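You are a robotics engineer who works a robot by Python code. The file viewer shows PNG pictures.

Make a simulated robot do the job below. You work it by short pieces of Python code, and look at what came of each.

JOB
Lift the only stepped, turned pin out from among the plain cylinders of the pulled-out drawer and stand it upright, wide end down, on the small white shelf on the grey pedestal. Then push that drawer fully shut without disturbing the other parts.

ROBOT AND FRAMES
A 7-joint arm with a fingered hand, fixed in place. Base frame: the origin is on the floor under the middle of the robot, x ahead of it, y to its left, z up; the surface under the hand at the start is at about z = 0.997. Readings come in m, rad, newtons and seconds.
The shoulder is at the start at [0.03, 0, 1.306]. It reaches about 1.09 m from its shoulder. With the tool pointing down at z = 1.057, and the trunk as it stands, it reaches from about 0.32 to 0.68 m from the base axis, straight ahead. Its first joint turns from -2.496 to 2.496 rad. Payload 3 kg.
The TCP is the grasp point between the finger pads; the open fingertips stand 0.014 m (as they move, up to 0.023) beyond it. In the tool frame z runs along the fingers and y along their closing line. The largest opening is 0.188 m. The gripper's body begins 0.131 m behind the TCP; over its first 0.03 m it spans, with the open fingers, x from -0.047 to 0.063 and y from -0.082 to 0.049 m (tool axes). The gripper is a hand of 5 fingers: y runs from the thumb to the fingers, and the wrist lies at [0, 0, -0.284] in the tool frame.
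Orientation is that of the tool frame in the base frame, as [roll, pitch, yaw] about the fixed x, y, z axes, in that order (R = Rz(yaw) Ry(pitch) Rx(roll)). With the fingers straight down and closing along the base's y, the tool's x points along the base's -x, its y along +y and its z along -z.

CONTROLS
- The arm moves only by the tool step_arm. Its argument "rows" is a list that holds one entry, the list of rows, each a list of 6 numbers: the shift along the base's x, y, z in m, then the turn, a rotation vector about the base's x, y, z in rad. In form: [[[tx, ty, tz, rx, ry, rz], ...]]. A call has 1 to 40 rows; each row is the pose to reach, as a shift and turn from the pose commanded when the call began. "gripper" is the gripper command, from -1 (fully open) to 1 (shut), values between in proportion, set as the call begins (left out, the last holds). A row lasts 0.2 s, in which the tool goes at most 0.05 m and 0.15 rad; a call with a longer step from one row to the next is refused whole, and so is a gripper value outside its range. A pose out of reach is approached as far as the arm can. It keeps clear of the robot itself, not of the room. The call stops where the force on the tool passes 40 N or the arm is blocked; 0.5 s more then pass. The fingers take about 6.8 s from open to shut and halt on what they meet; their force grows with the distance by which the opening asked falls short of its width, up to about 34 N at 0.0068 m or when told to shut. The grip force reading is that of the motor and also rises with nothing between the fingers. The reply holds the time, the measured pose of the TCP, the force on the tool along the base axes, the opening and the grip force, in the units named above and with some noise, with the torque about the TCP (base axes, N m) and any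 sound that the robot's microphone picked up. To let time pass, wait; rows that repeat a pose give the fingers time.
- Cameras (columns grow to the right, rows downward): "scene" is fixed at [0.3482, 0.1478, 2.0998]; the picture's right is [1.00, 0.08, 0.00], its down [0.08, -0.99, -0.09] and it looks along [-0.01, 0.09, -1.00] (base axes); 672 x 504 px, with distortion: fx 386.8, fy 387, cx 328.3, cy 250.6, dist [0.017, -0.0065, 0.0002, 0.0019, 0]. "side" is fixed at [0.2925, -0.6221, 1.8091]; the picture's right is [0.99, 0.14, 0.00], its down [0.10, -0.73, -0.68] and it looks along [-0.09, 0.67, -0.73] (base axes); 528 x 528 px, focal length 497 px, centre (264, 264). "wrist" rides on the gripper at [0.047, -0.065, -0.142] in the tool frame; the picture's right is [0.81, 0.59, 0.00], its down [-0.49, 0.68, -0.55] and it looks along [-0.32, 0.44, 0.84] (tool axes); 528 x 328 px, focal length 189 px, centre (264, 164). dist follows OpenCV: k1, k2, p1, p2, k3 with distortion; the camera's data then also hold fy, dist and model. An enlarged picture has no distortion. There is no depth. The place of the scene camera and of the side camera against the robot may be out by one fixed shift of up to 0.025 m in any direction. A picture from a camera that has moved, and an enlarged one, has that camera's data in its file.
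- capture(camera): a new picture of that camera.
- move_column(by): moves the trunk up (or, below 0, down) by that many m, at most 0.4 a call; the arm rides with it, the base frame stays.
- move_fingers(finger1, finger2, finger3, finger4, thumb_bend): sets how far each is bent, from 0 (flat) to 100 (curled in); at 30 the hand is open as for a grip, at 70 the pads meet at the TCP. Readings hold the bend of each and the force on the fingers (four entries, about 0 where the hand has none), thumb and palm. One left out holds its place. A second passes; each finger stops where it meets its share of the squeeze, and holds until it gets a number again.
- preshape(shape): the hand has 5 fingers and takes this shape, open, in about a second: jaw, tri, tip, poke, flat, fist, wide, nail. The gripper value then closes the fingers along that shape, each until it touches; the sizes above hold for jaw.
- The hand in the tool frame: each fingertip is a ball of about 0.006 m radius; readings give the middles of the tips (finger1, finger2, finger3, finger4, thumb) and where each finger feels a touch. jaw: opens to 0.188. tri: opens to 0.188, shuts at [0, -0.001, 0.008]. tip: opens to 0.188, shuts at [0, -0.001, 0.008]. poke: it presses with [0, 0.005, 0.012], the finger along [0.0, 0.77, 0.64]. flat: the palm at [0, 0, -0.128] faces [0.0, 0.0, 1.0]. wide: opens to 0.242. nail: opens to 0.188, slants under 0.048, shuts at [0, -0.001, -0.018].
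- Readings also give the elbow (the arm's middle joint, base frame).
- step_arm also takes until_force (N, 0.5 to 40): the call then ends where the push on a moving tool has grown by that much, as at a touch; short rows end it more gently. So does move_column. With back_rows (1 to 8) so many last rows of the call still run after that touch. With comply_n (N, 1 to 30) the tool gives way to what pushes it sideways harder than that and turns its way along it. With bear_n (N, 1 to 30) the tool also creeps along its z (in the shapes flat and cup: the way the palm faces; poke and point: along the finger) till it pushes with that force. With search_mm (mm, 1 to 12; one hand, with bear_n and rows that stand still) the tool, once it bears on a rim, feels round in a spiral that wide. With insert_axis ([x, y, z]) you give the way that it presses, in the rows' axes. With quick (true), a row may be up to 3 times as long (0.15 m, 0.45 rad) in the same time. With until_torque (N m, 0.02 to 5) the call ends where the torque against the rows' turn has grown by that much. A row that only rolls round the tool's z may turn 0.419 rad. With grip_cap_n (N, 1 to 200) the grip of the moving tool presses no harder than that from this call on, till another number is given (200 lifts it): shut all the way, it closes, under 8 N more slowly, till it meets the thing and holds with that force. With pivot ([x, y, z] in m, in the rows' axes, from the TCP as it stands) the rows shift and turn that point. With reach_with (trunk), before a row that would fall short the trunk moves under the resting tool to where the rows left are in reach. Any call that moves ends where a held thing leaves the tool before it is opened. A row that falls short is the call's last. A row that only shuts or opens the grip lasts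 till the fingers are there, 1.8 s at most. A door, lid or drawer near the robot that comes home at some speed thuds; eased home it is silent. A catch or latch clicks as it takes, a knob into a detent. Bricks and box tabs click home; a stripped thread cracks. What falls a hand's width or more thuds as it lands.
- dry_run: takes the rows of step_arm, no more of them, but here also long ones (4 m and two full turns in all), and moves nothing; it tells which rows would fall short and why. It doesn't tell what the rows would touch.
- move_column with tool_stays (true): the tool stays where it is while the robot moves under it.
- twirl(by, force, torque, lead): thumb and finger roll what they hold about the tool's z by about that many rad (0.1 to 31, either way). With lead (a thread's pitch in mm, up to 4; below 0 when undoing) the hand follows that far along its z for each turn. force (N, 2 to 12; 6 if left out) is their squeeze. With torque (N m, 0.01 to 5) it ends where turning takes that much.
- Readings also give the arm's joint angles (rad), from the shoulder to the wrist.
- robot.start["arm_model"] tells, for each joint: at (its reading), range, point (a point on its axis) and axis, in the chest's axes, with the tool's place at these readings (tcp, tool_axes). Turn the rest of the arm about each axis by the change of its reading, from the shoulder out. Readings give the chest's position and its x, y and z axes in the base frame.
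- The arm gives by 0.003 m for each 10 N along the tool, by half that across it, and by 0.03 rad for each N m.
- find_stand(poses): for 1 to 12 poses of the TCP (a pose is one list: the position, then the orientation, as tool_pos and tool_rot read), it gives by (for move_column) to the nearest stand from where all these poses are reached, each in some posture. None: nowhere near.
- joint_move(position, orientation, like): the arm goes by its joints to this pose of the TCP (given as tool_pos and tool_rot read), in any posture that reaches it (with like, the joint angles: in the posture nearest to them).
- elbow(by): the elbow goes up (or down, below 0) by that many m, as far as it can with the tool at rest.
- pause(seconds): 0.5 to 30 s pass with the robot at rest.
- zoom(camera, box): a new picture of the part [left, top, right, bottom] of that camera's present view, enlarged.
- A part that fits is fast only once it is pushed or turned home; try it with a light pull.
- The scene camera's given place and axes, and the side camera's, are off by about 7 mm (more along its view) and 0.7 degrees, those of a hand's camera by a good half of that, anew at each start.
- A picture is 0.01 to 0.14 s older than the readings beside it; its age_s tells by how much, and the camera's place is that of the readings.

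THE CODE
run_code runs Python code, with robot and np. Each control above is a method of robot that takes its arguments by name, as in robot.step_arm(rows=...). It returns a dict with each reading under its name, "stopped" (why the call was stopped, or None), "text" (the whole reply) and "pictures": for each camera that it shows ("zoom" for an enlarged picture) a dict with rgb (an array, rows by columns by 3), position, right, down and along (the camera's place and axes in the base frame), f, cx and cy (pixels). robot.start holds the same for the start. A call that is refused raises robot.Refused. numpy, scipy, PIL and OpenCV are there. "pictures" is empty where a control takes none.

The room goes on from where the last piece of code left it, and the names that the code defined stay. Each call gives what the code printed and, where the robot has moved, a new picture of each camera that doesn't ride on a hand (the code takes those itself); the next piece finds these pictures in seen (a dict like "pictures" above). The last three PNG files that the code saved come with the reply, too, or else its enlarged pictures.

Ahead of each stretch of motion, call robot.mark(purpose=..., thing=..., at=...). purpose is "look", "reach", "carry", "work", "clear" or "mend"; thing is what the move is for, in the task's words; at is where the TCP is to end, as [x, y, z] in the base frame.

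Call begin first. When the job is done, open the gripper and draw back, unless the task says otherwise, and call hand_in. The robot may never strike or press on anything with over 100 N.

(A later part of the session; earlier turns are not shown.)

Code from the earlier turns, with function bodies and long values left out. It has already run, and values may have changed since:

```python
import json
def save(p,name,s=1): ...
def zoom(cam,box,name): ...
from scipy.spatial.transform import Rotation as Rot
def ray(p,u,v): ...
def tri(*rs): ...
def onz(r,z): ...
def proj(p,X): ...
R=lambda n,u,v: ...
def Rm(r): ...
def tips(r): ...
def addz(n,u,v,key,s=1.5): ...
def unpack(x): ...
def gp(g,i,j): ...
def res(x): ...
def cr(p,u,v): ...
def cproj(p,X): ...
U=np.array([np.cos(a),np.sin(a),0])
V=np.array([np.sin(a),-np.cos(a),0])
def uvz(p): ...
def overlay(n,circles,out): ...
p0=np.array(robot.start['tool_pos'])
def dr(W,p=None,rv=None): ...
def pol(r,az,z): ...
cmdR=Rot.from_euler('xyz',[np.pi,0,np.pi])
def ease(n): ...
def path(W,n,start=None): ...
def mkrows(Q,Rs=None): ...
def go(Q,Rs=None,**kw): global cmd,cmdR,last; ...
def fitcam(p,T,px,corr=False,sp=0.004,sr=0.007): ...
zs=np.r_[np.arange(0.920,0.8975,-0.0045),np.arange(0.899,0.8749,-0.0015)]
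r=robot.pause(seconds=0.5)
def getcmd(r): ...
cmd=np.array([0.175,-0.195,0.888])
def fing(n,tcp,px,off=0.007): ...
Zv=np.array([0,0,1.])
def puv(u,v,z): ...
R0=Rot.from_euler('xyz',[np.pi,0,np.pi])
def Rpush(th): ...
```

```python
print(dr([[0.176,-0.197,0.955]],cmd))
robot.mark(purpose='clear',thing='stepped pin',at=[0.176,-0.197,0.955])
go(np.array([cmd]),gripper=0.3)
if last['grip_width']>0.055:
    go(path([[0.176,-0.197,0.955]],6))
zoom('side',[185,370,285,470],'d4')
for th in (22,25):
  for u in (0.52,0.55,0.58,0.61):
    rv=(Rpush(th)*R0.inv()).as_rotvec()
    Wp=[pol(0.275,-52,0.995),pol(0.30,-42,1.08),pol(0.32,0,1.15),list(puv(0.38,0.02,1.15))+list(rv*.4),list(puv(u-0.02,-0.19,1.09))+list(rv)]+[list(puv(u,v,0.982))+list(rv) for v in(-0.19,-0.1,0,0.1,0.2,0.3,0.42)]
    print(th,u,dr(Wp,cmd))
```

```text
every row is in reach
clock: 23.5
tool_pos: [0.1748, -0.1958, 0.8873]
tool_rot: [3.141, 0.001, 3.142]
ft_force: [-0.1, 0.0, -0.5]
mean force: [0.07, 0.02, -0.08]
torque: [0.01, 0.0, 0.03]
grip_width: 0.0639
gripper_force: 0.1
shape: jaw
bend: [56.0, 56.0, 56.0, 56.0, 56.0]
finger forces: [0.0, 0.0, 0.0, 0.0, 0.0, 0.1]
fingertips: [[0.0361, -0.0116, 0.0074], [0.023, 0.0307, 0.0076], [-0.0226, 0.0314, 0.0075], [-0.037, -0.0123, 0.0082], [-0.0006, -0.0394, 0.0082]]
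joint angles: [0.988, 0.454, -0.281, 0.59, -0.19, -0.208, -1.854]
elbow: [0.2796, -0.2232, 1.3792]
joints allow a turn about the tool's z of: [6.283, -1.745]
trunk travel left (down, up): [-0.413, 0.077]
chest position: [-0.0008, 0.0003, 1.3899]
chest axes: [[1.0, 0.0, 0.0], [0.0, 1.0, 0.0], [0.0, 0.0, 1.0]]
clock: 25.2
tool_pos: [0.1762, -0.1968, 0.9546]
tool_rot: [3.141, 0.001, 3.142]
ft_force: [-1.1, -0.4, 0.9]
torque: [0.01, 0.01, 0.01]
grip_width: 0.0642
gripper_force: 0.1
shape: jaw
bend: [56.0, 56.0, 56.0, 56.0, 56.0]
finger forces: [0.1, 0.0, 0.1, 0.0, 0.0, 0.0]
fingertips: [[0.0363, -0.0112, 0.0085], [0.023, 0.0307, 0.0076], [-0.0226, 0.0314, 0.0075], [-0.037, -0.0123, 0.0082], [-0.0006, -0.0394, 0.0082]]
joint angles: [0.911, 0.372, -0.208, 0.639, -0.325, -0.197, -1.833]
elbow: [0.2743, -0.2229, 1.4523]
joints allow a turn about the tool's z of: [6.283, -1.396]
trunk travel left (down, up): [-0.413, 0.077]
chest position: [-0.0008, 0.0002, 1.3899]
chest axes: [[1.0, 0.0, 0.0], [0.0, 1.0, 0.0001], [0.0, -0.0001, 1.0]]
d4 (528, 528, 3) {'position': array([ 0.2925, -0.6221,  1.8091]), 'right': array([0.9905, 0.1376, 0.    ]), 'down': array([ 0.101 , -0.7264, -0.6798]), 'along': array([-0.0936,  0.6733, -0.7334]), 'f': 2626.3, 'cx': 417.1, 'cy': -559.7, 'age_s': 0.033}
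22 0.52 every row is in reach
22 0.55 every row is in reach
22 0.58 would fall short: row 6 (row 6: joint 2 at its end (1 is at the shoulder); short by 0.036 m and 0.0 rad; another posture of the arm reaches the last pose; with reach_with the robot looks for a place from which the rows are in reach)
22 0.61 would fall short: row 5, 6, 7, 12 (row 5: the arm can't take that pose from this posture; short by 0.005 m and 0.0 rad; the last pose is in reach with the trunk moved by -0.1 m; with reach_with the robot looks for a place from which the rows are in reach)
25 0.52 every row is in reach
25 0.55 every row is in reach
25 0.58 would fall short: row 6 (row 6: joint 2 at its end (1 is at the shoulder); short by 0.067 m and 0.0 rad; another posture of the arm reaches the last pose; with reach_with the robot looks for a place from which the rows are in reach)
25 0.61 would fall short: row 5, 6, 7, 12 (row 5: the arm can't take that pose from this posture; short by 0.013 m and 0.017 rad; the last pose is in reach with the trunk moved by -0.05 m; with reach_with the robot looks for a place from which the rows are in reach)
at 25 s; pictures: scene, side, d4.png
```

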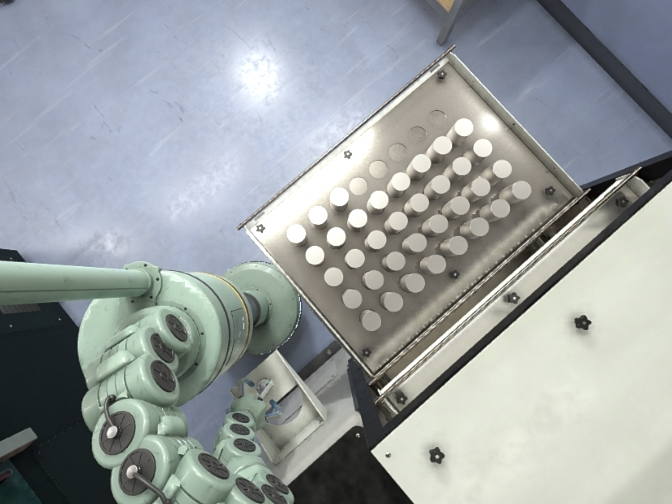

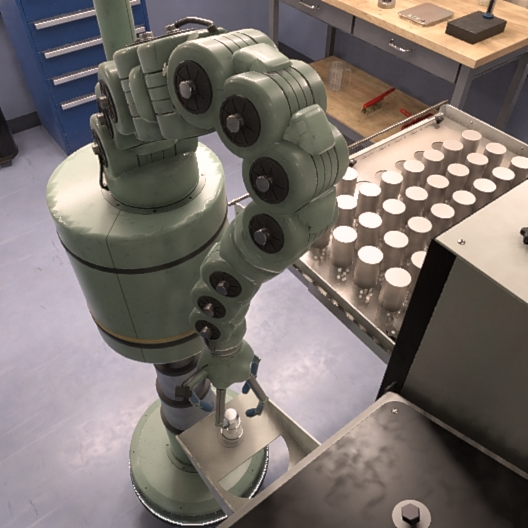

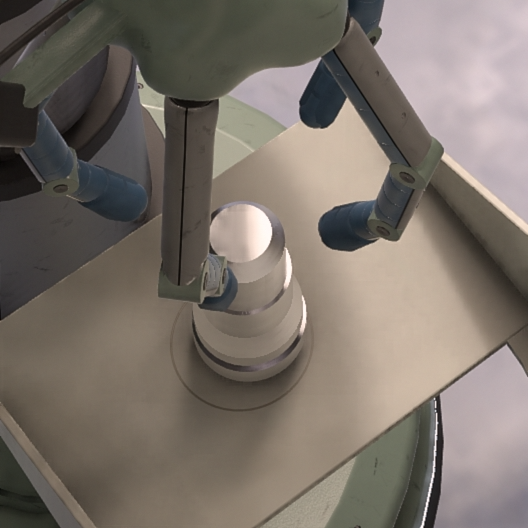

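```python
from scipy.spatial.transform import Slerp
uP=0.53; zP=0.984; RP=Rpush(24)
W=[pol(0.277,-52,0.995),pol(0.303,-42,1.08),pol(0.325,0,1.15),puv(0.37,0.04,1.155),puv(0.46,-0.11,1.14),puv(0.515,-0.19,1.07),puv(uP,-0.19,zP)]
n=36;Q=path(W,n); s=np.clip((np.arange(1,n+1)-14)/(n-3-14),0,1); s=s*s*(3-2*s)
Rs=Slerp([0,1],Rot.concatenate([R0,RP]))(s)
print(np.linalg.norm(np.diff(Q,axis=0),axis=1).max()); print(np.c_[[uvz(q) for q in Q],s][12:])
rows=mkrows(Q,Rs)
rv=list((RP*R0.inv()).as_rotvec())
t=robot.dry_run(rows=[rows[0]+[list(puv(uP,v,zP)-cmd)+rv for v in(0,0.2,0.42)]])['text'];print(t)
if t.startswith('every'):
    robot.mark(purpose='reach',thing='drawer',at=[float(x) for x in puv(uP,-0.19,zP)])
    go(Q,Rs,gripper=1)
    w3=robot.capture(camera='wrist')['pictures']['wrist'];save(w3,'w.png',2)
    zoom('side',[235,100,375,240],'p1')
    zoom('scene',[240,120,360,240],'p2')
```

```text
0.04290099074909264
[[ 0.1726  0.2993  1.1362  0.    ]
 [ 0.2081  0.2821  1.144   0.    ]
 [ 0.242   0.2592  1.1492  0.008 ]
 [ 0.2706  0.2284  1.1512  0.0309]
 [ 0.2938  0.1927  1.1525  0.0669]
 [ 0.3136  0.1546  1.1536  0.1143]
 [ 0.3319  0.1158  1.1544  0.1713]
 [ 0.3501  0.0773  1.1548  0.2362]
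 [ 0.3699  0.0402  1.155   0.3072]
 [ 0.3907  0.0045  1.1541  0.3826]
 [ 0.411  -0.0302  1.1516  0.4606]
 [ 0.4308 -0.0635  1.1479  0.5394]
 [ 0.4503 -0.0949  1.143   0.6174]
 [ 0.4692 -0.124   1.1355  0.6928]
 [ 0.4859 -0.149   1.1214  0.7638]
 [ 0.5002 -0.1699  1.1036  0.8287]
 [ 0.5112 -0.1854  1.0827  0.8857]
 [ 0.5171 -0.1917  1.059   0.9331]
 [ 0.5212 -0.1933  1.0372  0.9691]
 [ 0.5245 -0.1932  1.0188  0.992 ]
 [ 0.527  -0.1923  1.0039  1.    ]
 [ 0.5287 -0.1912  0.993   1.    ]
 [ 0.5297 -0.1903  0.9863  1.    ]
 [ 0.53   -0.19    0.984   1.    ]]
every row is in reach
fingertips at the last pose, as now bent (base frame): [[0.64, 0.055, 0.972], [0.649, 0.098, 0.961], [0.693, 0.107, 0.972], [0.711, 0.069, 0.989], [0.678, 0.037, 0.989]]
clock: 32.9
tool_pos: [0.2418, 0.5072, 0.985]
tool_rot: [-2.796, 0.239, -2.945]
ft_force: [-0.5, 0.0, -0.9]
torque: [-0.01, -0.01, -0.01]
grip_width: 0.015
gripper_force: 3.9
shape: jaw
bend: [70.0, 72.0, 70.0, 70.0, 67.0]
finger forces: [0.1, 0.0, 0.1, 0.1, 0.0, 0.0]
fingertips: [[0.0077, -0.0017, 0.0027], [0.0006, 0.0004, 0.006], [-0.0039, 0.0054, 0.0077], [-0.006, -0.0013, 0.0049], [0.0001, -0.0059, 0.0015]]
joint angles: [-1.148, 0.585, -0.168, 0.044, -0.375, 0.504, -0.164]
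elbow: [0.1247, 0.4289, 1.3828]
joints allow a turn about the tool's z of: [1.571, -2.793]
trunk travel left (down, up): [-0.413, 0.077]
chest position: [-0.0008, 0.0003, 1.3898]
chest axes: [[1.0, 0.0, 0.0], [0.0, 1.0, 0.0], [0.0, 0.0, 1.0]]
p1 (528, 528, 3) {'position': array([ 0.2925, -0.6221,  1.8091]), 'right': array([0.9905, 0.1376, 0.    ]), 'down': array([ 0.101 , -0.7264, -0.6798]), 'along': array([-0.0936,  0.6733, -0.7334]), 'f': 1875.9, 'cx': 109.4, 'cy': 618.5, 'age_s': 0.031}
p2 (506, 672, 3) {'position': array([0.3482, 0.1478, 2.0998]), 'right': array([0.9964, 0.0845, 0.    ]), 'down': array([ 0.0841, -0.9922, -0.0925]), 'along': array([-0.0078,  0.0922, -0.9957]), 'f': 1633.0, 'cx': 455.5, 'cy': 550.2, 'age_s': 0.017}
at 34 s; pictures: scene, side, w.png, p1.png, p2.png
```

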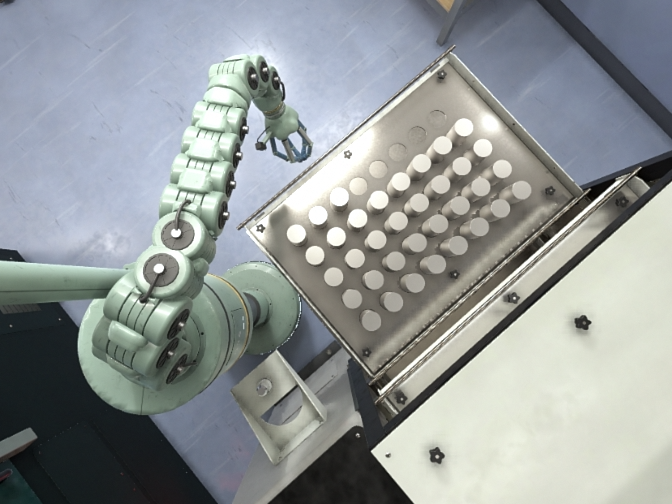

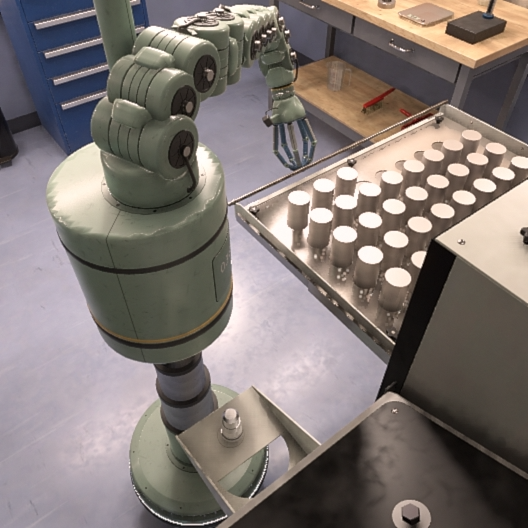

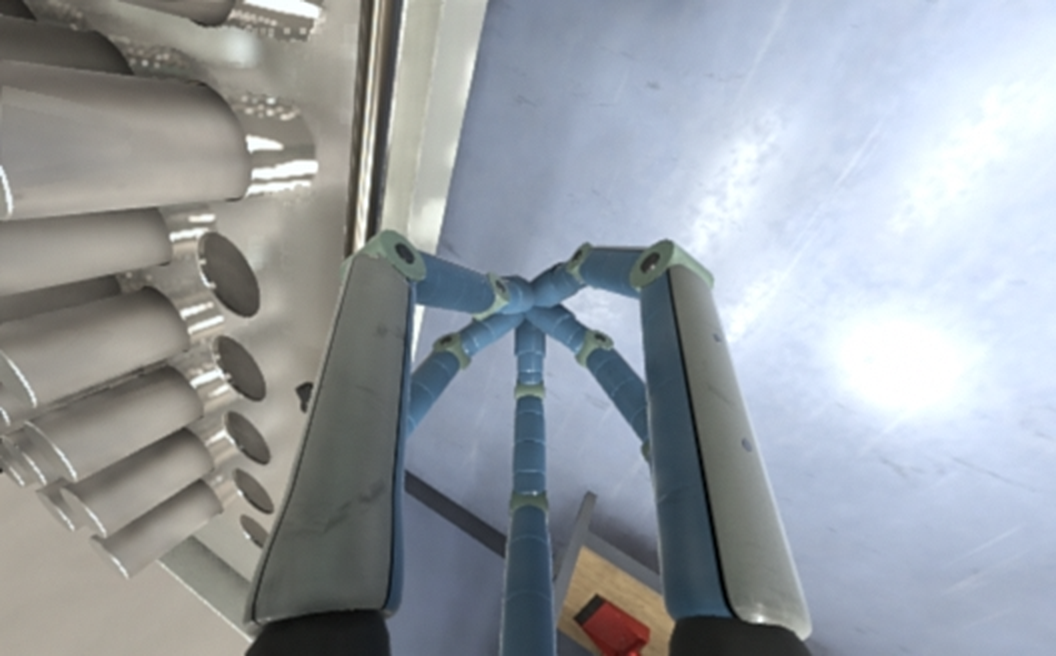

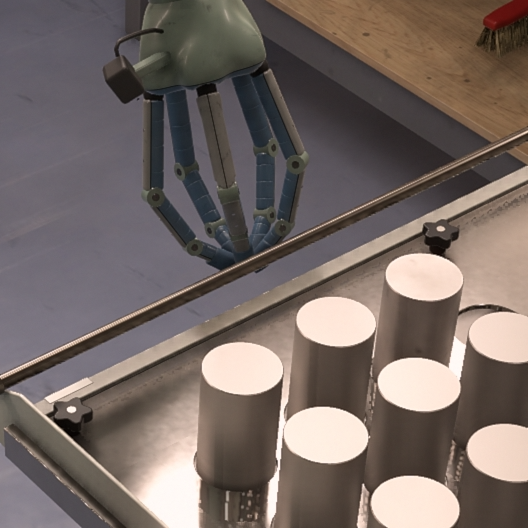

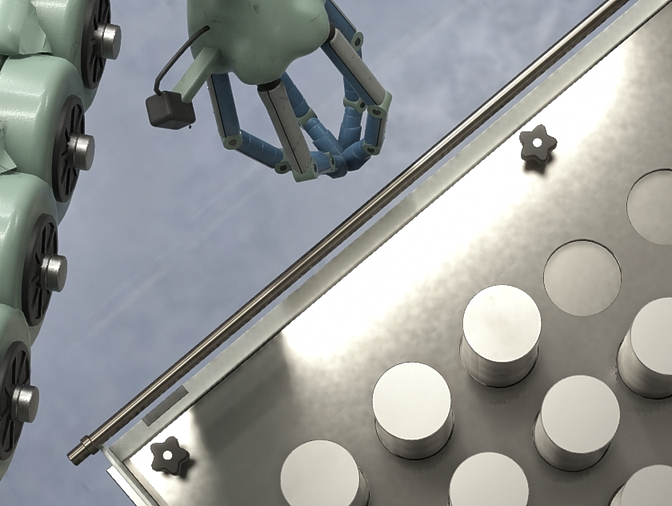

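```python
st=np.r_[0.004,0.007,0.007,0.006,0.005,0.005,0.005,0.006,0.008,0.010,0.012,0.014,0.016,[0.018]*19,0.016,0.014,0.012,0.009,0.006,0.004,0.002]
vs=-0.19+np.cumsum(st);print(len(vs),vs[-1])
robot.mark(purpose='work',thing='drawer',at=[float(x) for x in puv(uP,0.39,zP)])
go(np.array([puv(uP,v,zP) for v in vs]))
print(uvz(np.array(last['tool_pos'])),uvz(np.array(last['ft_force'])),uvz(np.array(last['elbow'])))
w4=robot.capture(camera='wrist')['pictures']['wrist'];save(w4,'w.png',2)
zoom('scene',[330,240,530,440],'q1')
```

```text
39 0.3200000000000001
clock: 42.5
tool_pos: [0.5979, 0.1479, 0.9843]
tool_rot: [-2.793, 0.238, -2.94]
ft_force: [-2.6, 3.5, -2.0]
torque: [-0.15, -0.06, 0.1]
grip_width: 0.0106
gripper_force: 3.8
shape: jaw
bend: [70.0, 70.0, 68.0, 71.0, 66.0]
finger forces: [0.0, 0.1, 0.0, 4.7, 0.1, 0.0]
fingertips: [[0.0081, -0.0033, 0.0061], [0.0038, 0.0046, 0.0075], [-0.0054, 0.0073, 0.0107], [-0.003, -0.0009, 0.007], [-0.0002, -0.009, 0.0037]]
touch: [-, -, -, [-0.0394, -0.0169, -0.0328], -]
joint angles: [-0.524, 0.469, 0.03, 0.269, -0.716, 0.216, -0.689]
elbow: [0.3991, 0.1995, 1.4412]
joints allow a turn about the tool's z of: [4.363, -2.269]
trunk travel left (down, up): [-0.413, 0.077]
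chest position: [0.0006, -0.0006, 1.3892]
chest axes: [[1.0, 0.0, 0.0001], [0.0, 1.0, -0.0003], [-0.0001, 0.0003, 1.0]]
[0.5282 0.3168 0.9843] [ 0.625 -4.315 -2.   ] [0.4236 0.14   1.4412]
q1 (506, 672, 3) {'position': array([0.3482, 0.1478, 2.0998]), 'right': array([0.9964, 0.0845, 0.    ]), 'down': array([ 0.0841, -0.9922, -0.0925]), 'along': array([-0.0078,  0.0922, -0.9957]), 'f': 982.1, 'cx': 79.7, 'cy': 26.8, 'age_s': 0.04}
at 43 s; pictures: scene, side, w.png, q1.png
```

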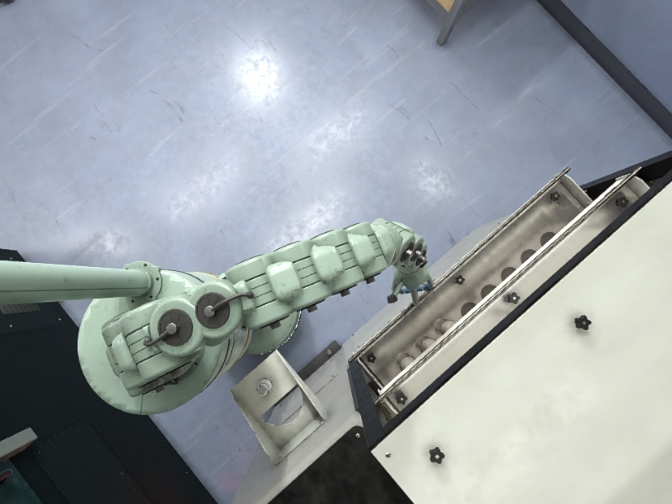

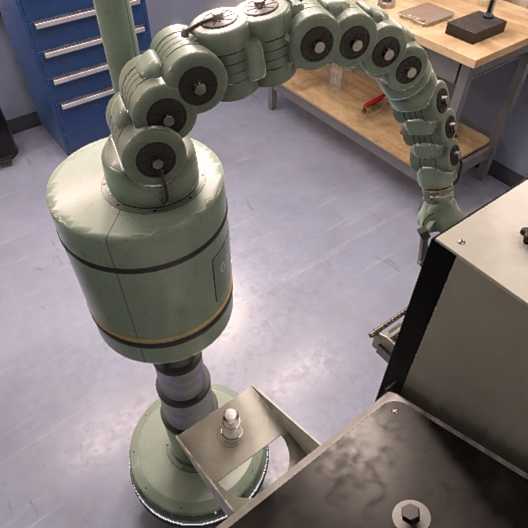

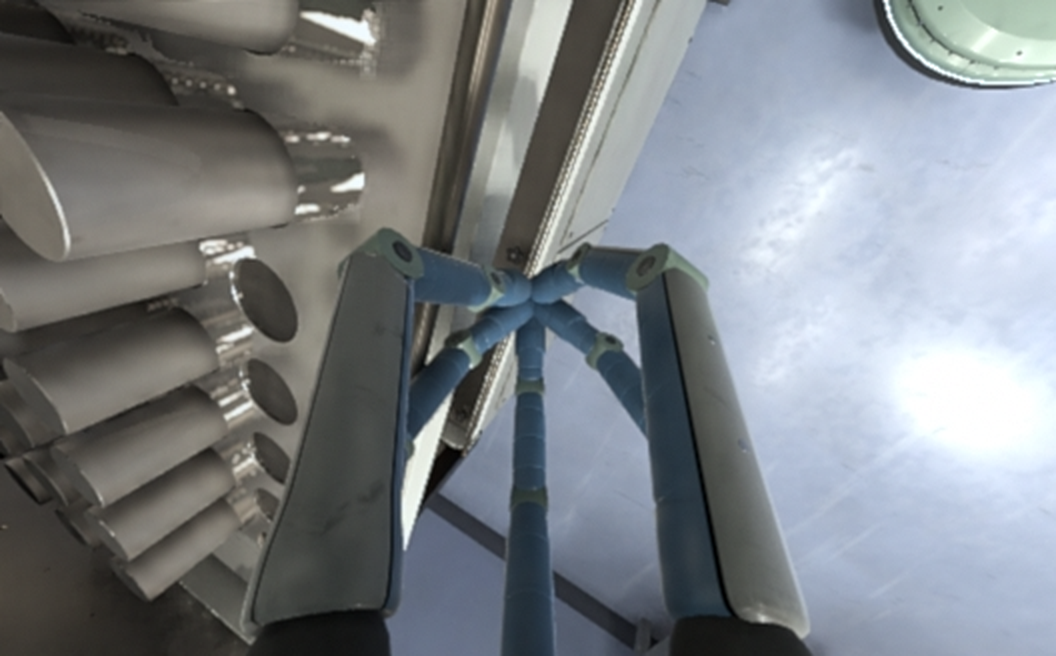

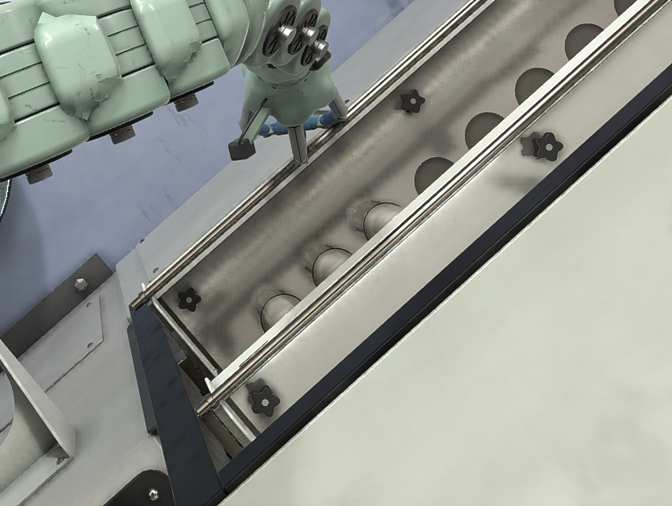

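```python
print('bar',uvz(onz(cr('q1',134,304),1.0305)))
vs=np.r_[np.arange(0.324,0.385,0.005),np.arange(0.387,0.415,0.002)]
go(np.array([puv(uP,v,zP) for v in vs]),until_force=12)
print(vs)
print(uvz(np.array(last['tool_pos'])),uvz(np.array(last['ft_force'])),uvz(np.array(last['elbow'])))
w5=robot.capture(camera='wrist')['pictures']['wrist'];save(w5,'w.png',2)
zoom('scene',[330,270,480,420],'q2')
zoom('scene',[560,150,660,225],'q3')
```

```text
bar [0.2645 0.3404 1.0305]
clock: 43.5
tool_pos: [0.6048, 0.1425, 0.9837]
tool_rot: [-2.791, 0.242, -2.939]
ft_force: [-1.8, 0.6, 0.5]
torque: [-0.05, -0.01, 0.01]
grip_width: 0.0103
gripper_force: 28.7
shape: jaw
bend: [71.0, 71.0, 69.0, 71.0, 67.0]
finger forces: [0.0, 0.0, 0.0, 2.0, 0.1, 0.0]
fingertips: [[0.0058, -0.0019, 0.0039], [0.0034, 0.0036, 0.0059], [-0.0038, 0.0053, 0.0095], [-0.0025, -0.001, 0.0057], [0.0002, -0.0045, 0.0023]]
touch: [-, -, -, [-0.0391, -0.0163, -0.0322], -]
joint angles: [-0.515, 0.473, 0.033, 0.264, -0.712, 0.218, -0.71]
elbow: [0.4056, 0.1943, 1.4435]
joints allow a turn about the tool's z of: [4.363, -2.269]
trunk travel left (down, up): [-0.413, 0.077]
chest position: [0.0007, -0.001, 1.3892]
chest axes: [[1.0, 0.0, 0.0], [0.0, 1.0, 0.0], [0.0, 0.0, 1.0]]
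stopped in row 2: the held thing left the tool; the commanded pose is now the measured one
[0.324 0.329 0.334 0.339 0.344 0.349 0.354 0.359 0.364 0.369 0.374 0.379
 0.384 0.387 0.389 0.391 0.393 0.395 0.397 0.399 0.401 0.403 0.405 0.407
 0.409 0.411 0.413]
[0.5293 0.3255 0.9837] [-0.853  -1.6948  0.5   ] [0.4246 0.1483 1.4435]
q2 (506, 672, 3) {'position': array([0.3482, 0.1478, 2.0998]), 'right': array([0.9964, 0.0845, 0.    ]), 'down': array([ 0.0841, -0.9922, -0.0925]), 'along': array([-0.0078,  0.0922, -0.9957]), 'f': 1309.2, 'cx': 77.7, 'cy': -65.5, 'age_s': 0.025}
q3 (506, 672, 3) {'position': array([0.3482, 0.1478, 2.0998]), 'right': array([0.9964, 0.0845, 0.    ]), 'down': array([ 0.0841, -0.9922, -0.0925]), 'along': array([-0.0078,  0.0922, -0.9957]), 'f': 2627.0, 'cx': -1554.6, 'cy': 677.5, 'age_s': 0.037}
at 45 s; pictures: scene, side, w.png, q2.png, q3.png
```

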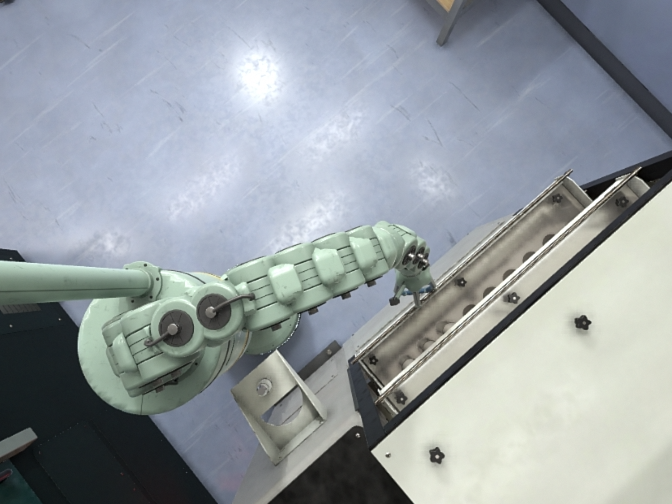

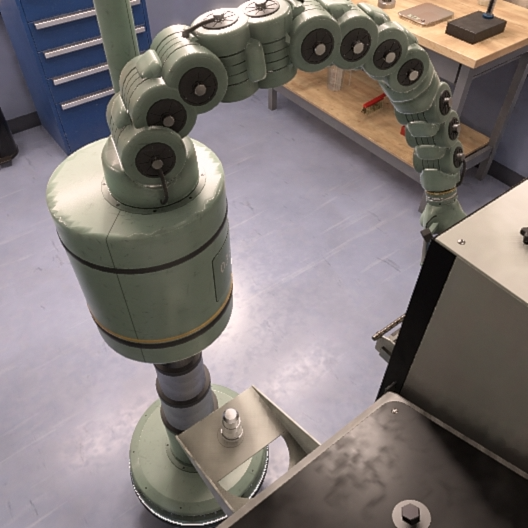

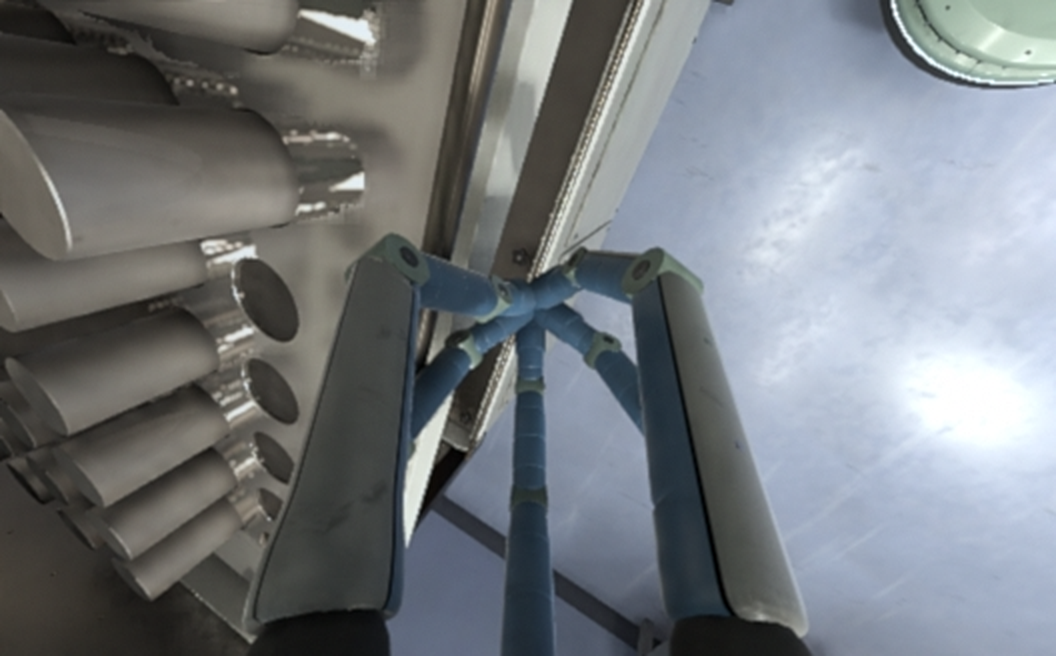

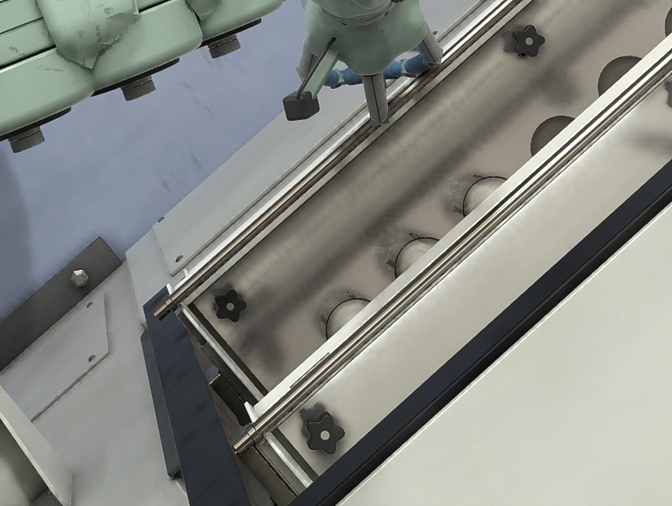

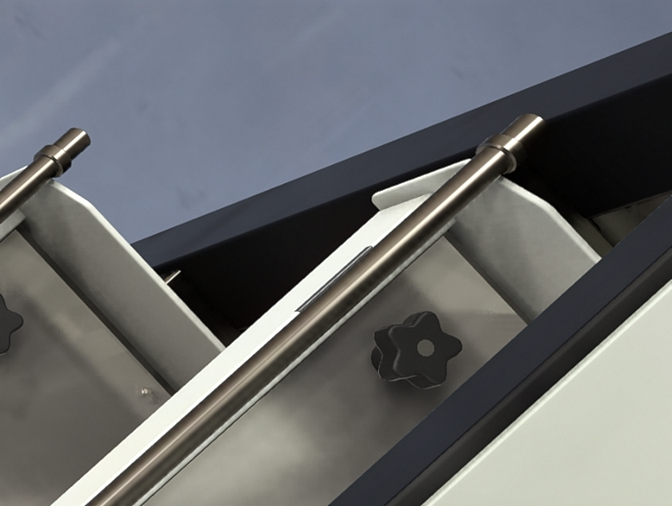

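```python
cmdR=Rot.from_euler('xyz',last['tool_rot'])
c0=uvz(cmd)
vs=np.r_[np.arange(0.330,0.386,0.005),np.arange(0.387,0.415,0.002)]
go(np.array([puv(c0[0],v,c0[2]) for v in vs]),until_force=14)
print(vs)
print(uvz(np.array(last['tool_pos'])),uvz(np.array(last['ft_force'])),uvz(np.array(last['elbow'])))
w5=robot.capture(camera='wrist')['pictures']['wrist'];save(w5,'w.png',2)
zoom('scene',[330,270,480,420],'q2')
zoom('scene',[560,150,660,225],'q3')
```

```text
clock: 46.3
tool_pos: [0.6076, 0.1431, 0.9834]
tool_rot: [-2.786, 0.245, -2.935]
ft_force: [-0.6, -0.1, -0.2]
torque: [-0.01, -0.05, 0.02]
grip_width: 0.0117
gripper_force: 33.8
shape: jaw
bend: [71.0, 71.0, 69.0, 71.0, 67.0]
finger forces: [0.0, 0.0, 0.0, 0.1, 0.0, 0.1]
fingertips: [[0.0058, -0.0019, 0.0039], [0.0032, 0.0032, 0.0056], [-0.0038, 0.0053, 0.0095], [-0.0025, -0.001, 0.0057], [0.0002, -0.0045, 0.0023]]
joint angles: [-0.513, 0.473, 0.031, 0.264, -0.724, 0.216, -0.7]
elbow: [0.4063, 0.1966, 1.4423]
joints allow a turn about the tool's z of: [4.363, -2.269]
trunk travel left (down, up): [-0.413, 0.077]
chest position: [0.0006, -0.0009, 1.3892]
chest axes: [[1.0, 0.0, 0.0001], [0.0, 1.0, -0.0001], [-0.0001, 0.0001, 1.0]]
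stopped in row 2: the held thing left the tool; the commanded pose is now the measured one
[0.33  0.335 0.34  0.345 0.35  0.355 0.36  0.365 0.37  0.375 0.38  0.385
 0.387 0.389 0.391 0.393 0.395 0.397 0.399 0.401 0.403 0.405 0.407 0.409
 0.411 0.413]
[0.5317 0.327  0.9834] [-0.4959 -0.3522 -0.2   ] [0.4267 0.1472 1.4423]
q2 (506, 672, 3) {'position': array([0.3482, 0.1478, 2.0998]), 'right': array([0.9964, 0.0845, 0.    ]), 'down': array([ 0.0841, -0.9922, -0.0925]), 'along': array([-0.0078,  0.0922, -0.9957]), 'f': 1309.2, 'cx': 77.7, 'cy': -65.5, 'age_s': 0.017}
q3 (506, 672, 3) {'position': array([0.3482, 0.1478, 2.0998]), 'right': array([0.9964, 0.0845, 0.    ]), 'down': array([ 0.0841, -0.9922, -0.0925]), 'along': array([-0.0078,  0.0922, -0.9957]), 'f': 2627.0, 'cx': -1554.6, 'cy': 677.5, 'age_s': 0.046}
at 48 s; pictures: scene, side, w.png, q2.png, q3.png
```

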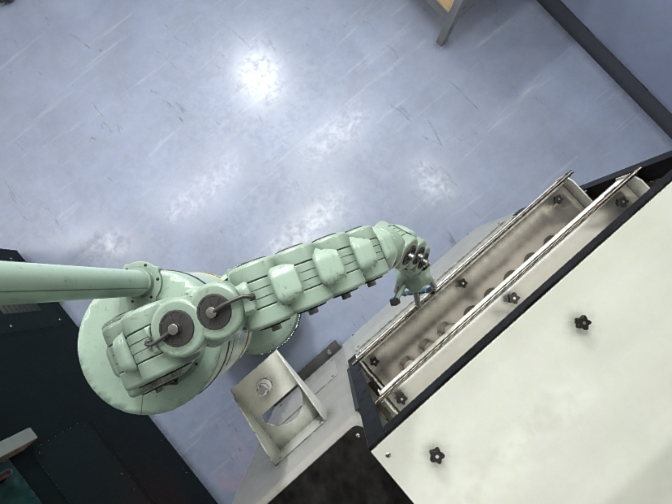

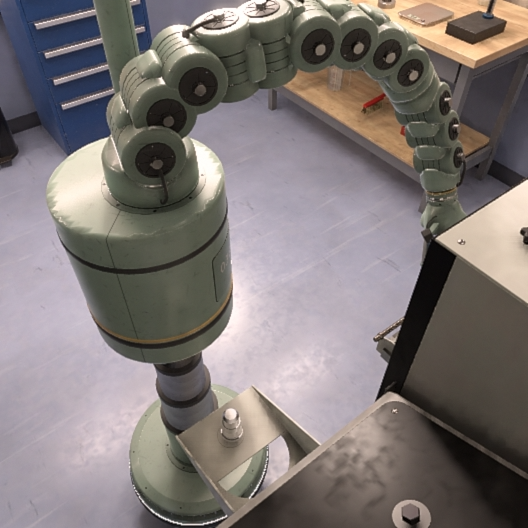

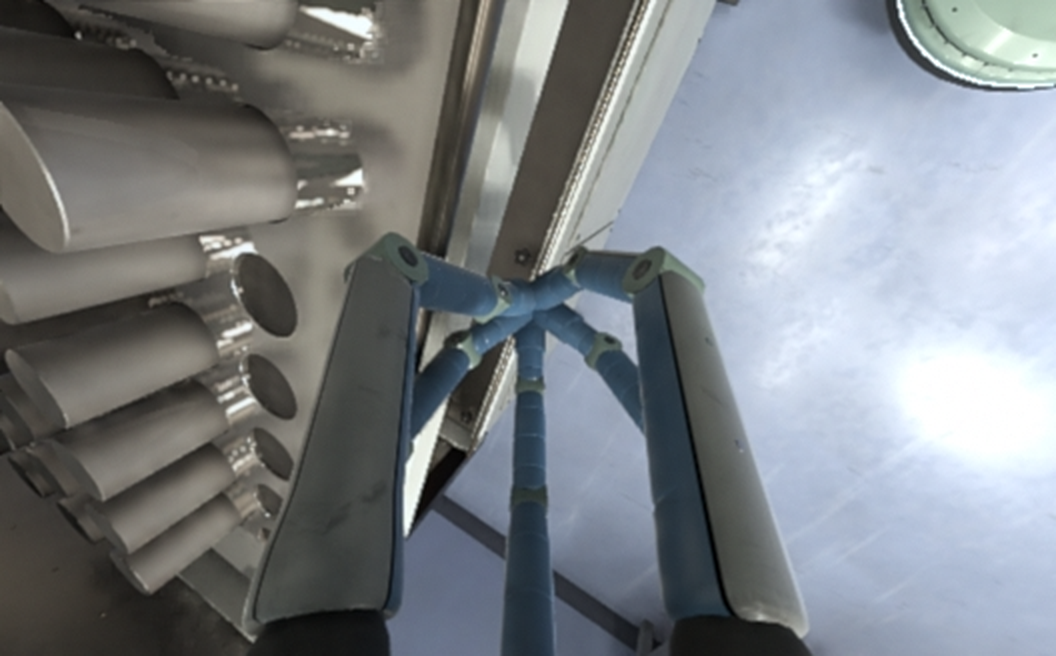

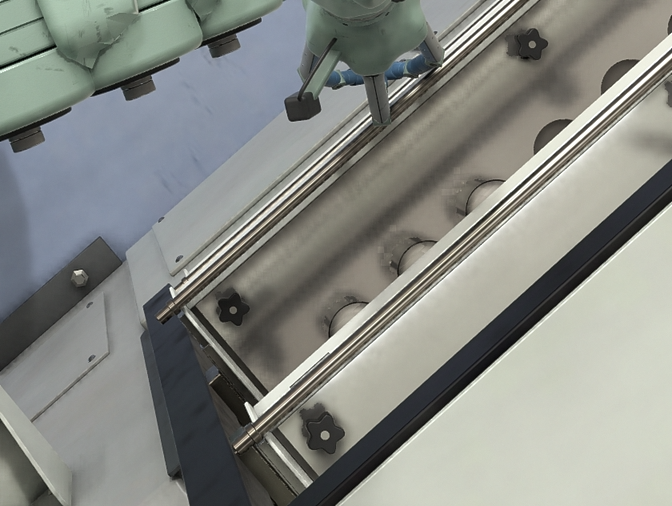

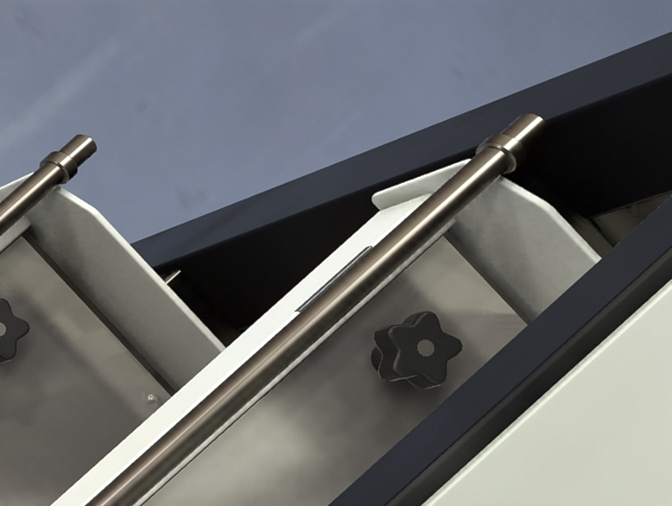

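```python
cmdR=Rot.from_euler('xyz',last['tool_rot'])
c0=uvz(cmd)
vs=np.r_[0.328,0.330,0.333,np.arange(0.337,0.386,0.005),np.arange(0.385,0.415,0.002)]
go(np.array([puv(c0[0],v,c0[2]) for v in vs]),until_force=14,gripper=0.82)
print(vs)
print(uvz(np.array(last['tool_pos'])),uvz(np.array(last['ft_force'])),uvz(np.array(last['elbow'])))
w5=robot.capture(camera='wrist')['pictures']['wrist'];save(w5,'w.png',2)
zoom('scene',[330,270,480,420],'q2')
zoom('scene',[560,150,660,225],'q3')
```

```text
clock: 54.3
tool_pos: [0.6512, 0.0985, 0.9847]
tool_rot: [-2.777, 0.247, -2.923]
ft_force: [-5.4, 5.1, 0.4]
torque: [-0.2, -0.27, 0.15]
grip_width: 0.021
gripper_force: 2.9
shape: jaw
bend: [68.0, 69.0, 69.0, 71.0, 65.0]
finger forces: [0.0, 0.0, 0.0, 7.1, 0.4, 0.1]
fingertips: [[0.0107, -0.0049, 0.0064], [0.0053, 0.0075, 0.0056], [-0.0056, 0.0074, 0.0071], [-0.005, -0.0005, 0.0022], [0.0005, -0.0149, 0.0053]]
touch: [-, -, -, [-0.0425, -0.0176, -0.0293], [-0.0023, -0.0437, -0.0318]]
joint angles: [-0.433, 0.497, 0.045, 0.218, -0.654, 0.23, -0.908]
elbow: [0.4281, 0.1583, 1.4279]
joints allow a turn about the tool's z of: [4.538, -2.094]
trunk travel left (down, up): [-0.413, 0.077]
chest position: [0.0003, -0.0007, 1.3892]
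chest axes: [[1.0, 0.0, 0.0003], [0.0, 1.0, -0.0002], [-0.0003, 0.0002, 1.0]]
heard: click
stopped in row 21: the force on the tool changed by as much as was asked; the commanded pose now lies on the row's line, as far along as the tool got
[0.328 0.33  0.333 0.337 0.342 0.347 0.352 0.357 0.362 0.367 0.372 0.377
 0.382 0.385 0.387 0.389 0.391 0.393 0.395 0.397 0.399 0.401 0.403 0.405
 0.407 0.409 0.411 0.413]
[0.5312 0.3894 0.9847] [-0.2318 -7.424   0.4   ] [0.4152 0.1897 1.4279]
q2 (506, 672, 3) {'position': array([0.3482, 0.1478, 2.0998]), 'right': array([0.9964, 0.0845, 0.    ]), 'down': array([ 0.0841, -0.9922, -0.0925]), 'along': array([-0.0078,  0.0922, -0.9957]), 'f': 1309.2, 'cx': 77.7, 'cy': -65.5, 'age_s': 0.036}
q3 (506, 672, 3) {'position': array([0.3482, 0.1478, 2.0998]), 'right': array([0.9964, 0.0845, 0.    ]), 'down': array([ 0.0841, -0.9922, -0.0925]), 'along': array([-0.0078,  0.0922, -0.9957]), 'f': 2627.0, 'cx': -1554.6, 'cy': 677.5, 'age_s': 0.036}
at 54 s; pictures: scene, side, w.png, q2.png, q3.png
```

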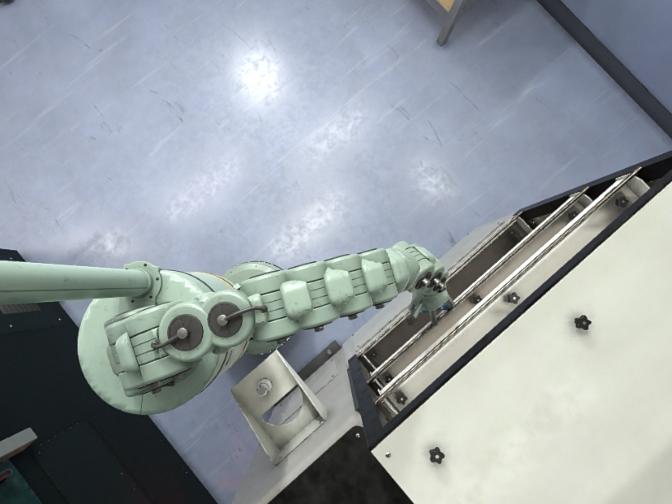

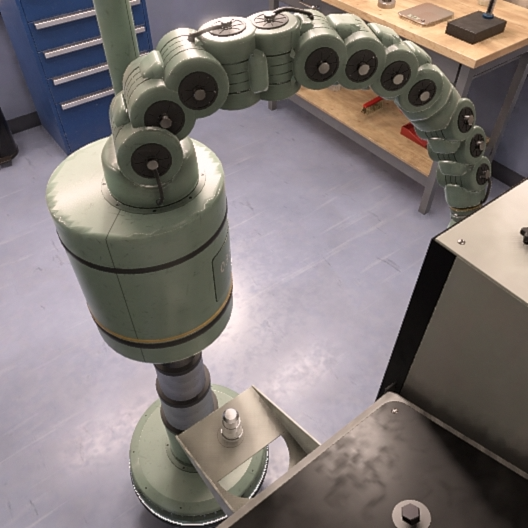

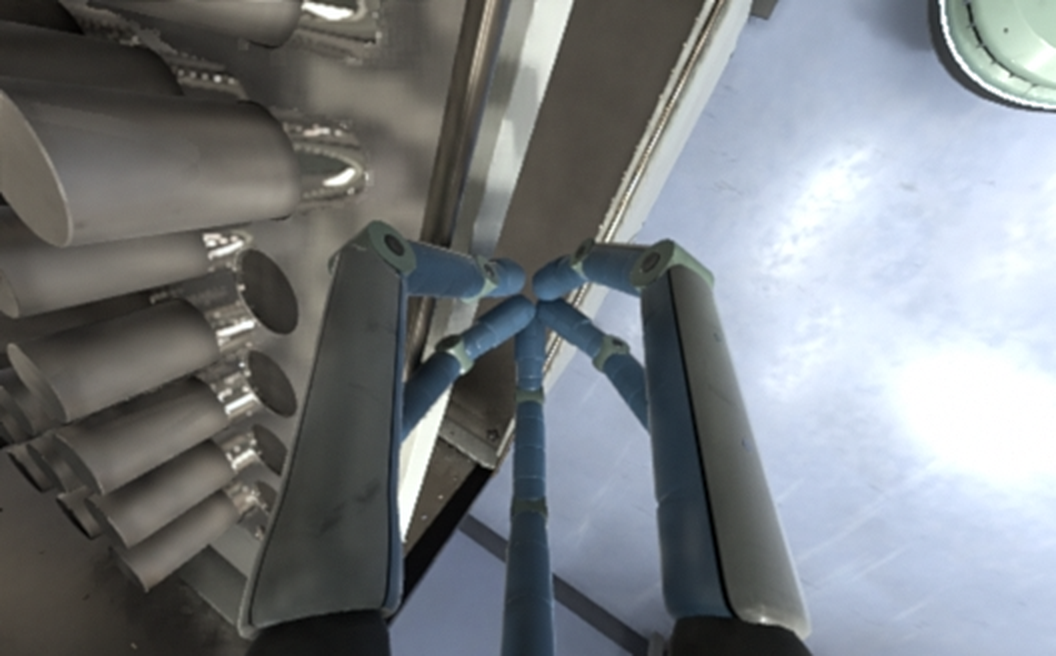

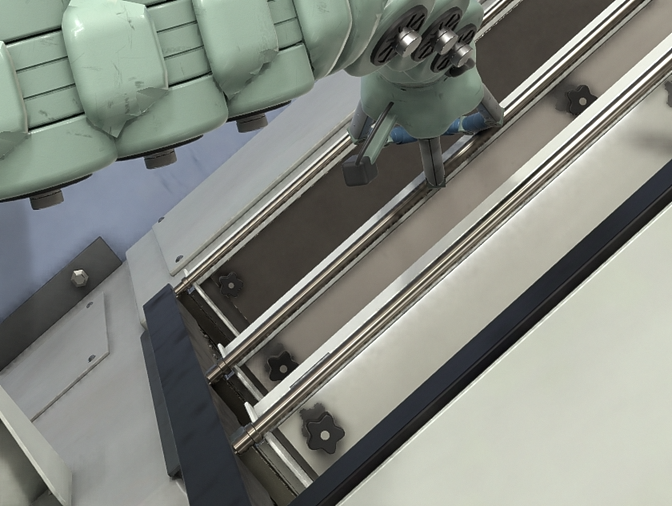

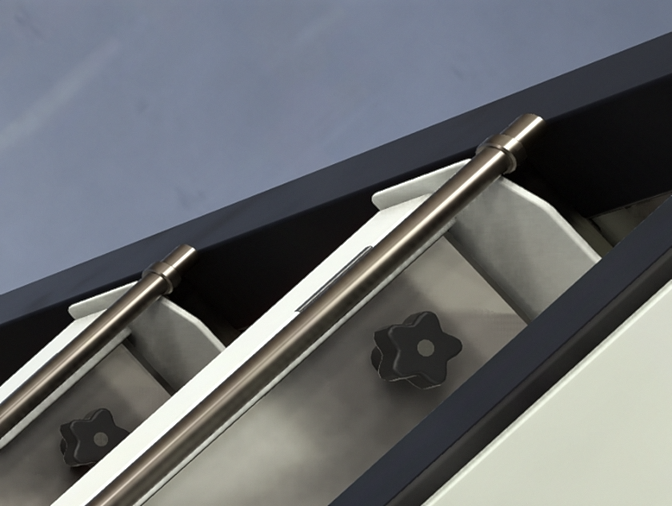

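```python
cmdR=Rot.from_euler('xyz',last['tool_rot'])
cmd=getcmd(last); c0=uvz(cmd); print(c0)
end=puv(0.51,0.17,1.10)
robot.mark(purpose='clear',thing='drawer',at=[float(x) for x in end])
go(path([puv(c0[0],0.365,c0[2])],3))
n=16; Q=path([puv(0.525,0.29,1.01),end],n); Rs=Slerp([0,1],Rot.concatenate([cmdR,Rpush(10)]))(ease(n))
t=robot.dry_run(rows=mkrows(Q,Rs))['text'];print(t)
if t.startswith('every'): go(Q,Rs,gripper=-1)
zoom('scene',[335,335,425,425],'r1')
zoom('scene',[500,150,660,260],'r2')
zoom('side',[185,380,285,480],'r3')
```

```text
[0.53   0.392  0.9835]
clock: 55.0
tool_pos: [0.6369, 0.1106, 0.9834]
tool_rot: [-2.785, 0.243, -2.929]
ft_force: [0.0, 0.0, -0.3]
torque: [0.0, -0.02, -0.03]
grip_width: 0.0182
gripper_force: 0.2
shape: jaw
bend: [68.0, 69.0, 68.0, 69.0, 66.0]
finger forces: [0.0, 0.0, 0.1, 0.0, 0.0, 0.0]
fingertips: [[0.0107, -0.0049, 0.0064], [0.0057, 0.008, 0.0063], [-0.0062, 0.0092, 0.0065], [-0.0105, -0.0025, 0.0043], [0.0002, -0.0133, 0.0064]]
joint angles: [-0.454, 0.489, 0.04, 0.234, -0.677, 0.223, -0.84]
elbow: [0.4212, 0.1701, 1.4301]
joints allow a turn about the tool's z of: [4.538, -2.094]
trunk travel left (down, up): [-0.413, 0.077]
chest position: [0.0007, -0.001, 1.3892]
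chest axes: [[1.0, -0.0001, 0.0], [0.0001, 1.0, 0.0], [0.0, 0.0, 1.0]]
stopped in row 3: the held thing left the tool; the commanded pose is now the measured one
every row is in reach
fingertips at the last pose, as now bent (base frame): [[0.472, 0.234, 1.093], [0.475, 0.247, 1.092], [0.488, 0.25, 1.092], [0.492, 0.239, 1.096], [0.484, 0.227, 1.095]]
clock: 58.5
tool_pos: [0.4816, 0.2409, 1.0985]
tool_rot: [-3.005, 0.104, -2.983]
ft_force: [-0.1, -0.6, -0.6]
torque: [0.0, 0.03, 0.01]
grip_width: 0.1879
gripper_force: 0.1
shape: jaw
bend: [30.0, 30.0, 30.0, 30.0, 30.0]
finger forces: [0.1, 0.0, 0.0, 0.0, 0.0, 0.1]
fingertips: [[0.096, -0.03, 0.0078], [0.0587, 0.0815, 0.0076], [-0.0592, 0.0818, 0.0082], [-0.0942, -0.0305, 0.0073], [-0.0002, -0.1006, 0.009]]
joint angles: [-0.67, 0.321, 0.068, 0.363, -0.379, 0.239, -0.88]
elbow: [0.3424, 0.21, 1.5777]
joints allow a turn about the tool's z of: [4.014, -2.094]
trunk travel left (down, up): [-0.413, 0.077]
chest position: [0.0005, -0.0009, 1.3892]
chest axes: [[1.0, 0.0, 0.0001], [0.0, 1.0, -0.0001], [-0.0001, 0.0001, 1.0]]
r1 (506, 672, 3) {'position': array([0.3482, 0.1478, 2.0998]), 'right': array([0.9964, 0.0845, 0.    ]), 'down': array([ 0.0841, -0.9922, -0.0925]), 'along': array([-0.0078,  0.0922, -0.9957]), 'f': 2181.3, 'cx': 45.7, 'cy': -474.2, 'age_s': 0.037}
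r2 (506, 672, 3) {'position': array([0.3482, 0.1478, 2.0998]), 'right': array([0.9964, 0.0845, 0.    ]), 'down': array([ 0.0841, -0.9922, -0.0925]), 'along': array([-0.0078,  0.0922, -0.9957]), 'f': 1659.2, 'cx': -731.8, 'cy': 447.3, 'age_s': 0.037}
r3 (528, 528, 3) {'position': array([ 0.2925, -0.6221,  1.8091]), 'right': array([0.9905, 0.1376, 0.    ]), 'down': array([ 0.101 , -0.7264, -0.6798]), 'along': array([-0.0936,  0.6733, -0.7334]), 'f': 2626.3, 'cx': 417.1, 'cy': -612.5, 'age_s': 0.019}
at 59 s; pictures: scene, side, r1.png, r2.png, r3.png
```

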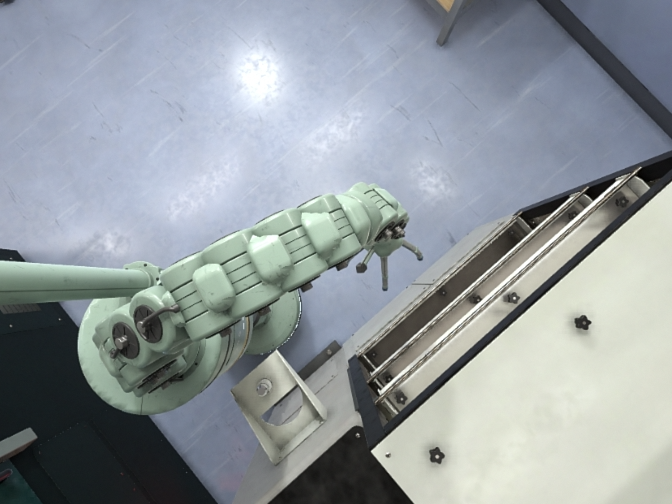

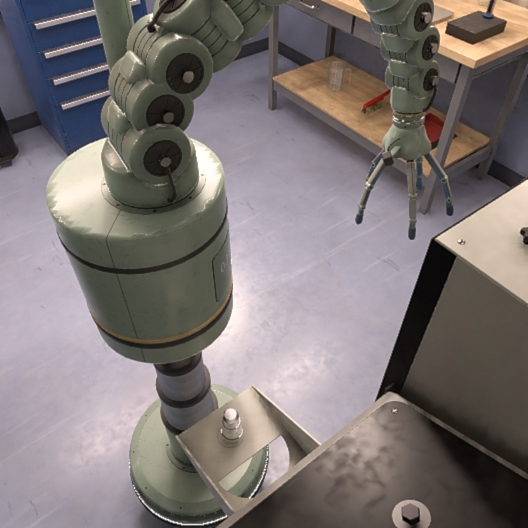

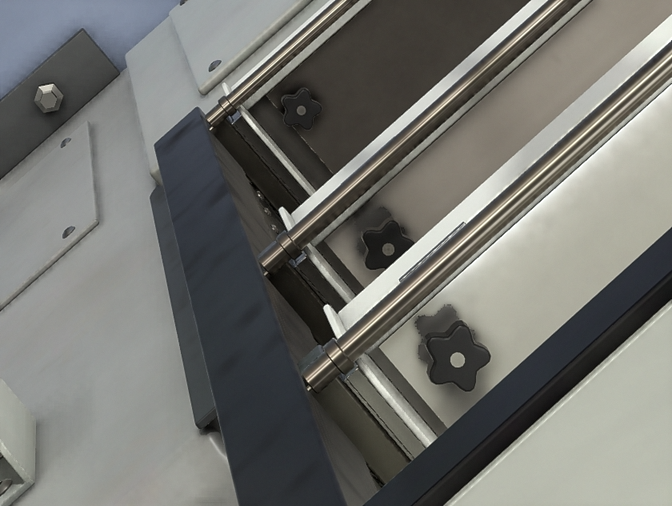

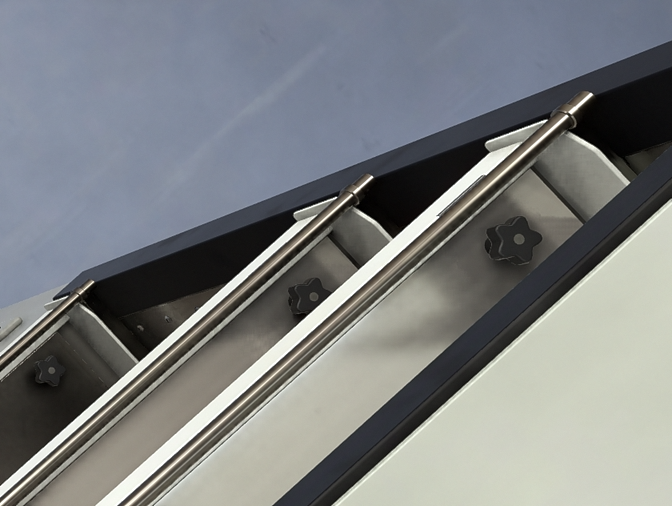

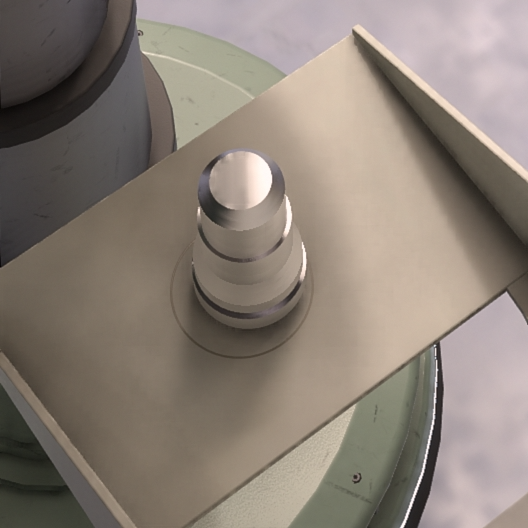

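```python
save(robot.capture(camera='wrist')['pictures']['wrist'],'w.png',2)
```

```text
at 59 s; pictures: w.png
```

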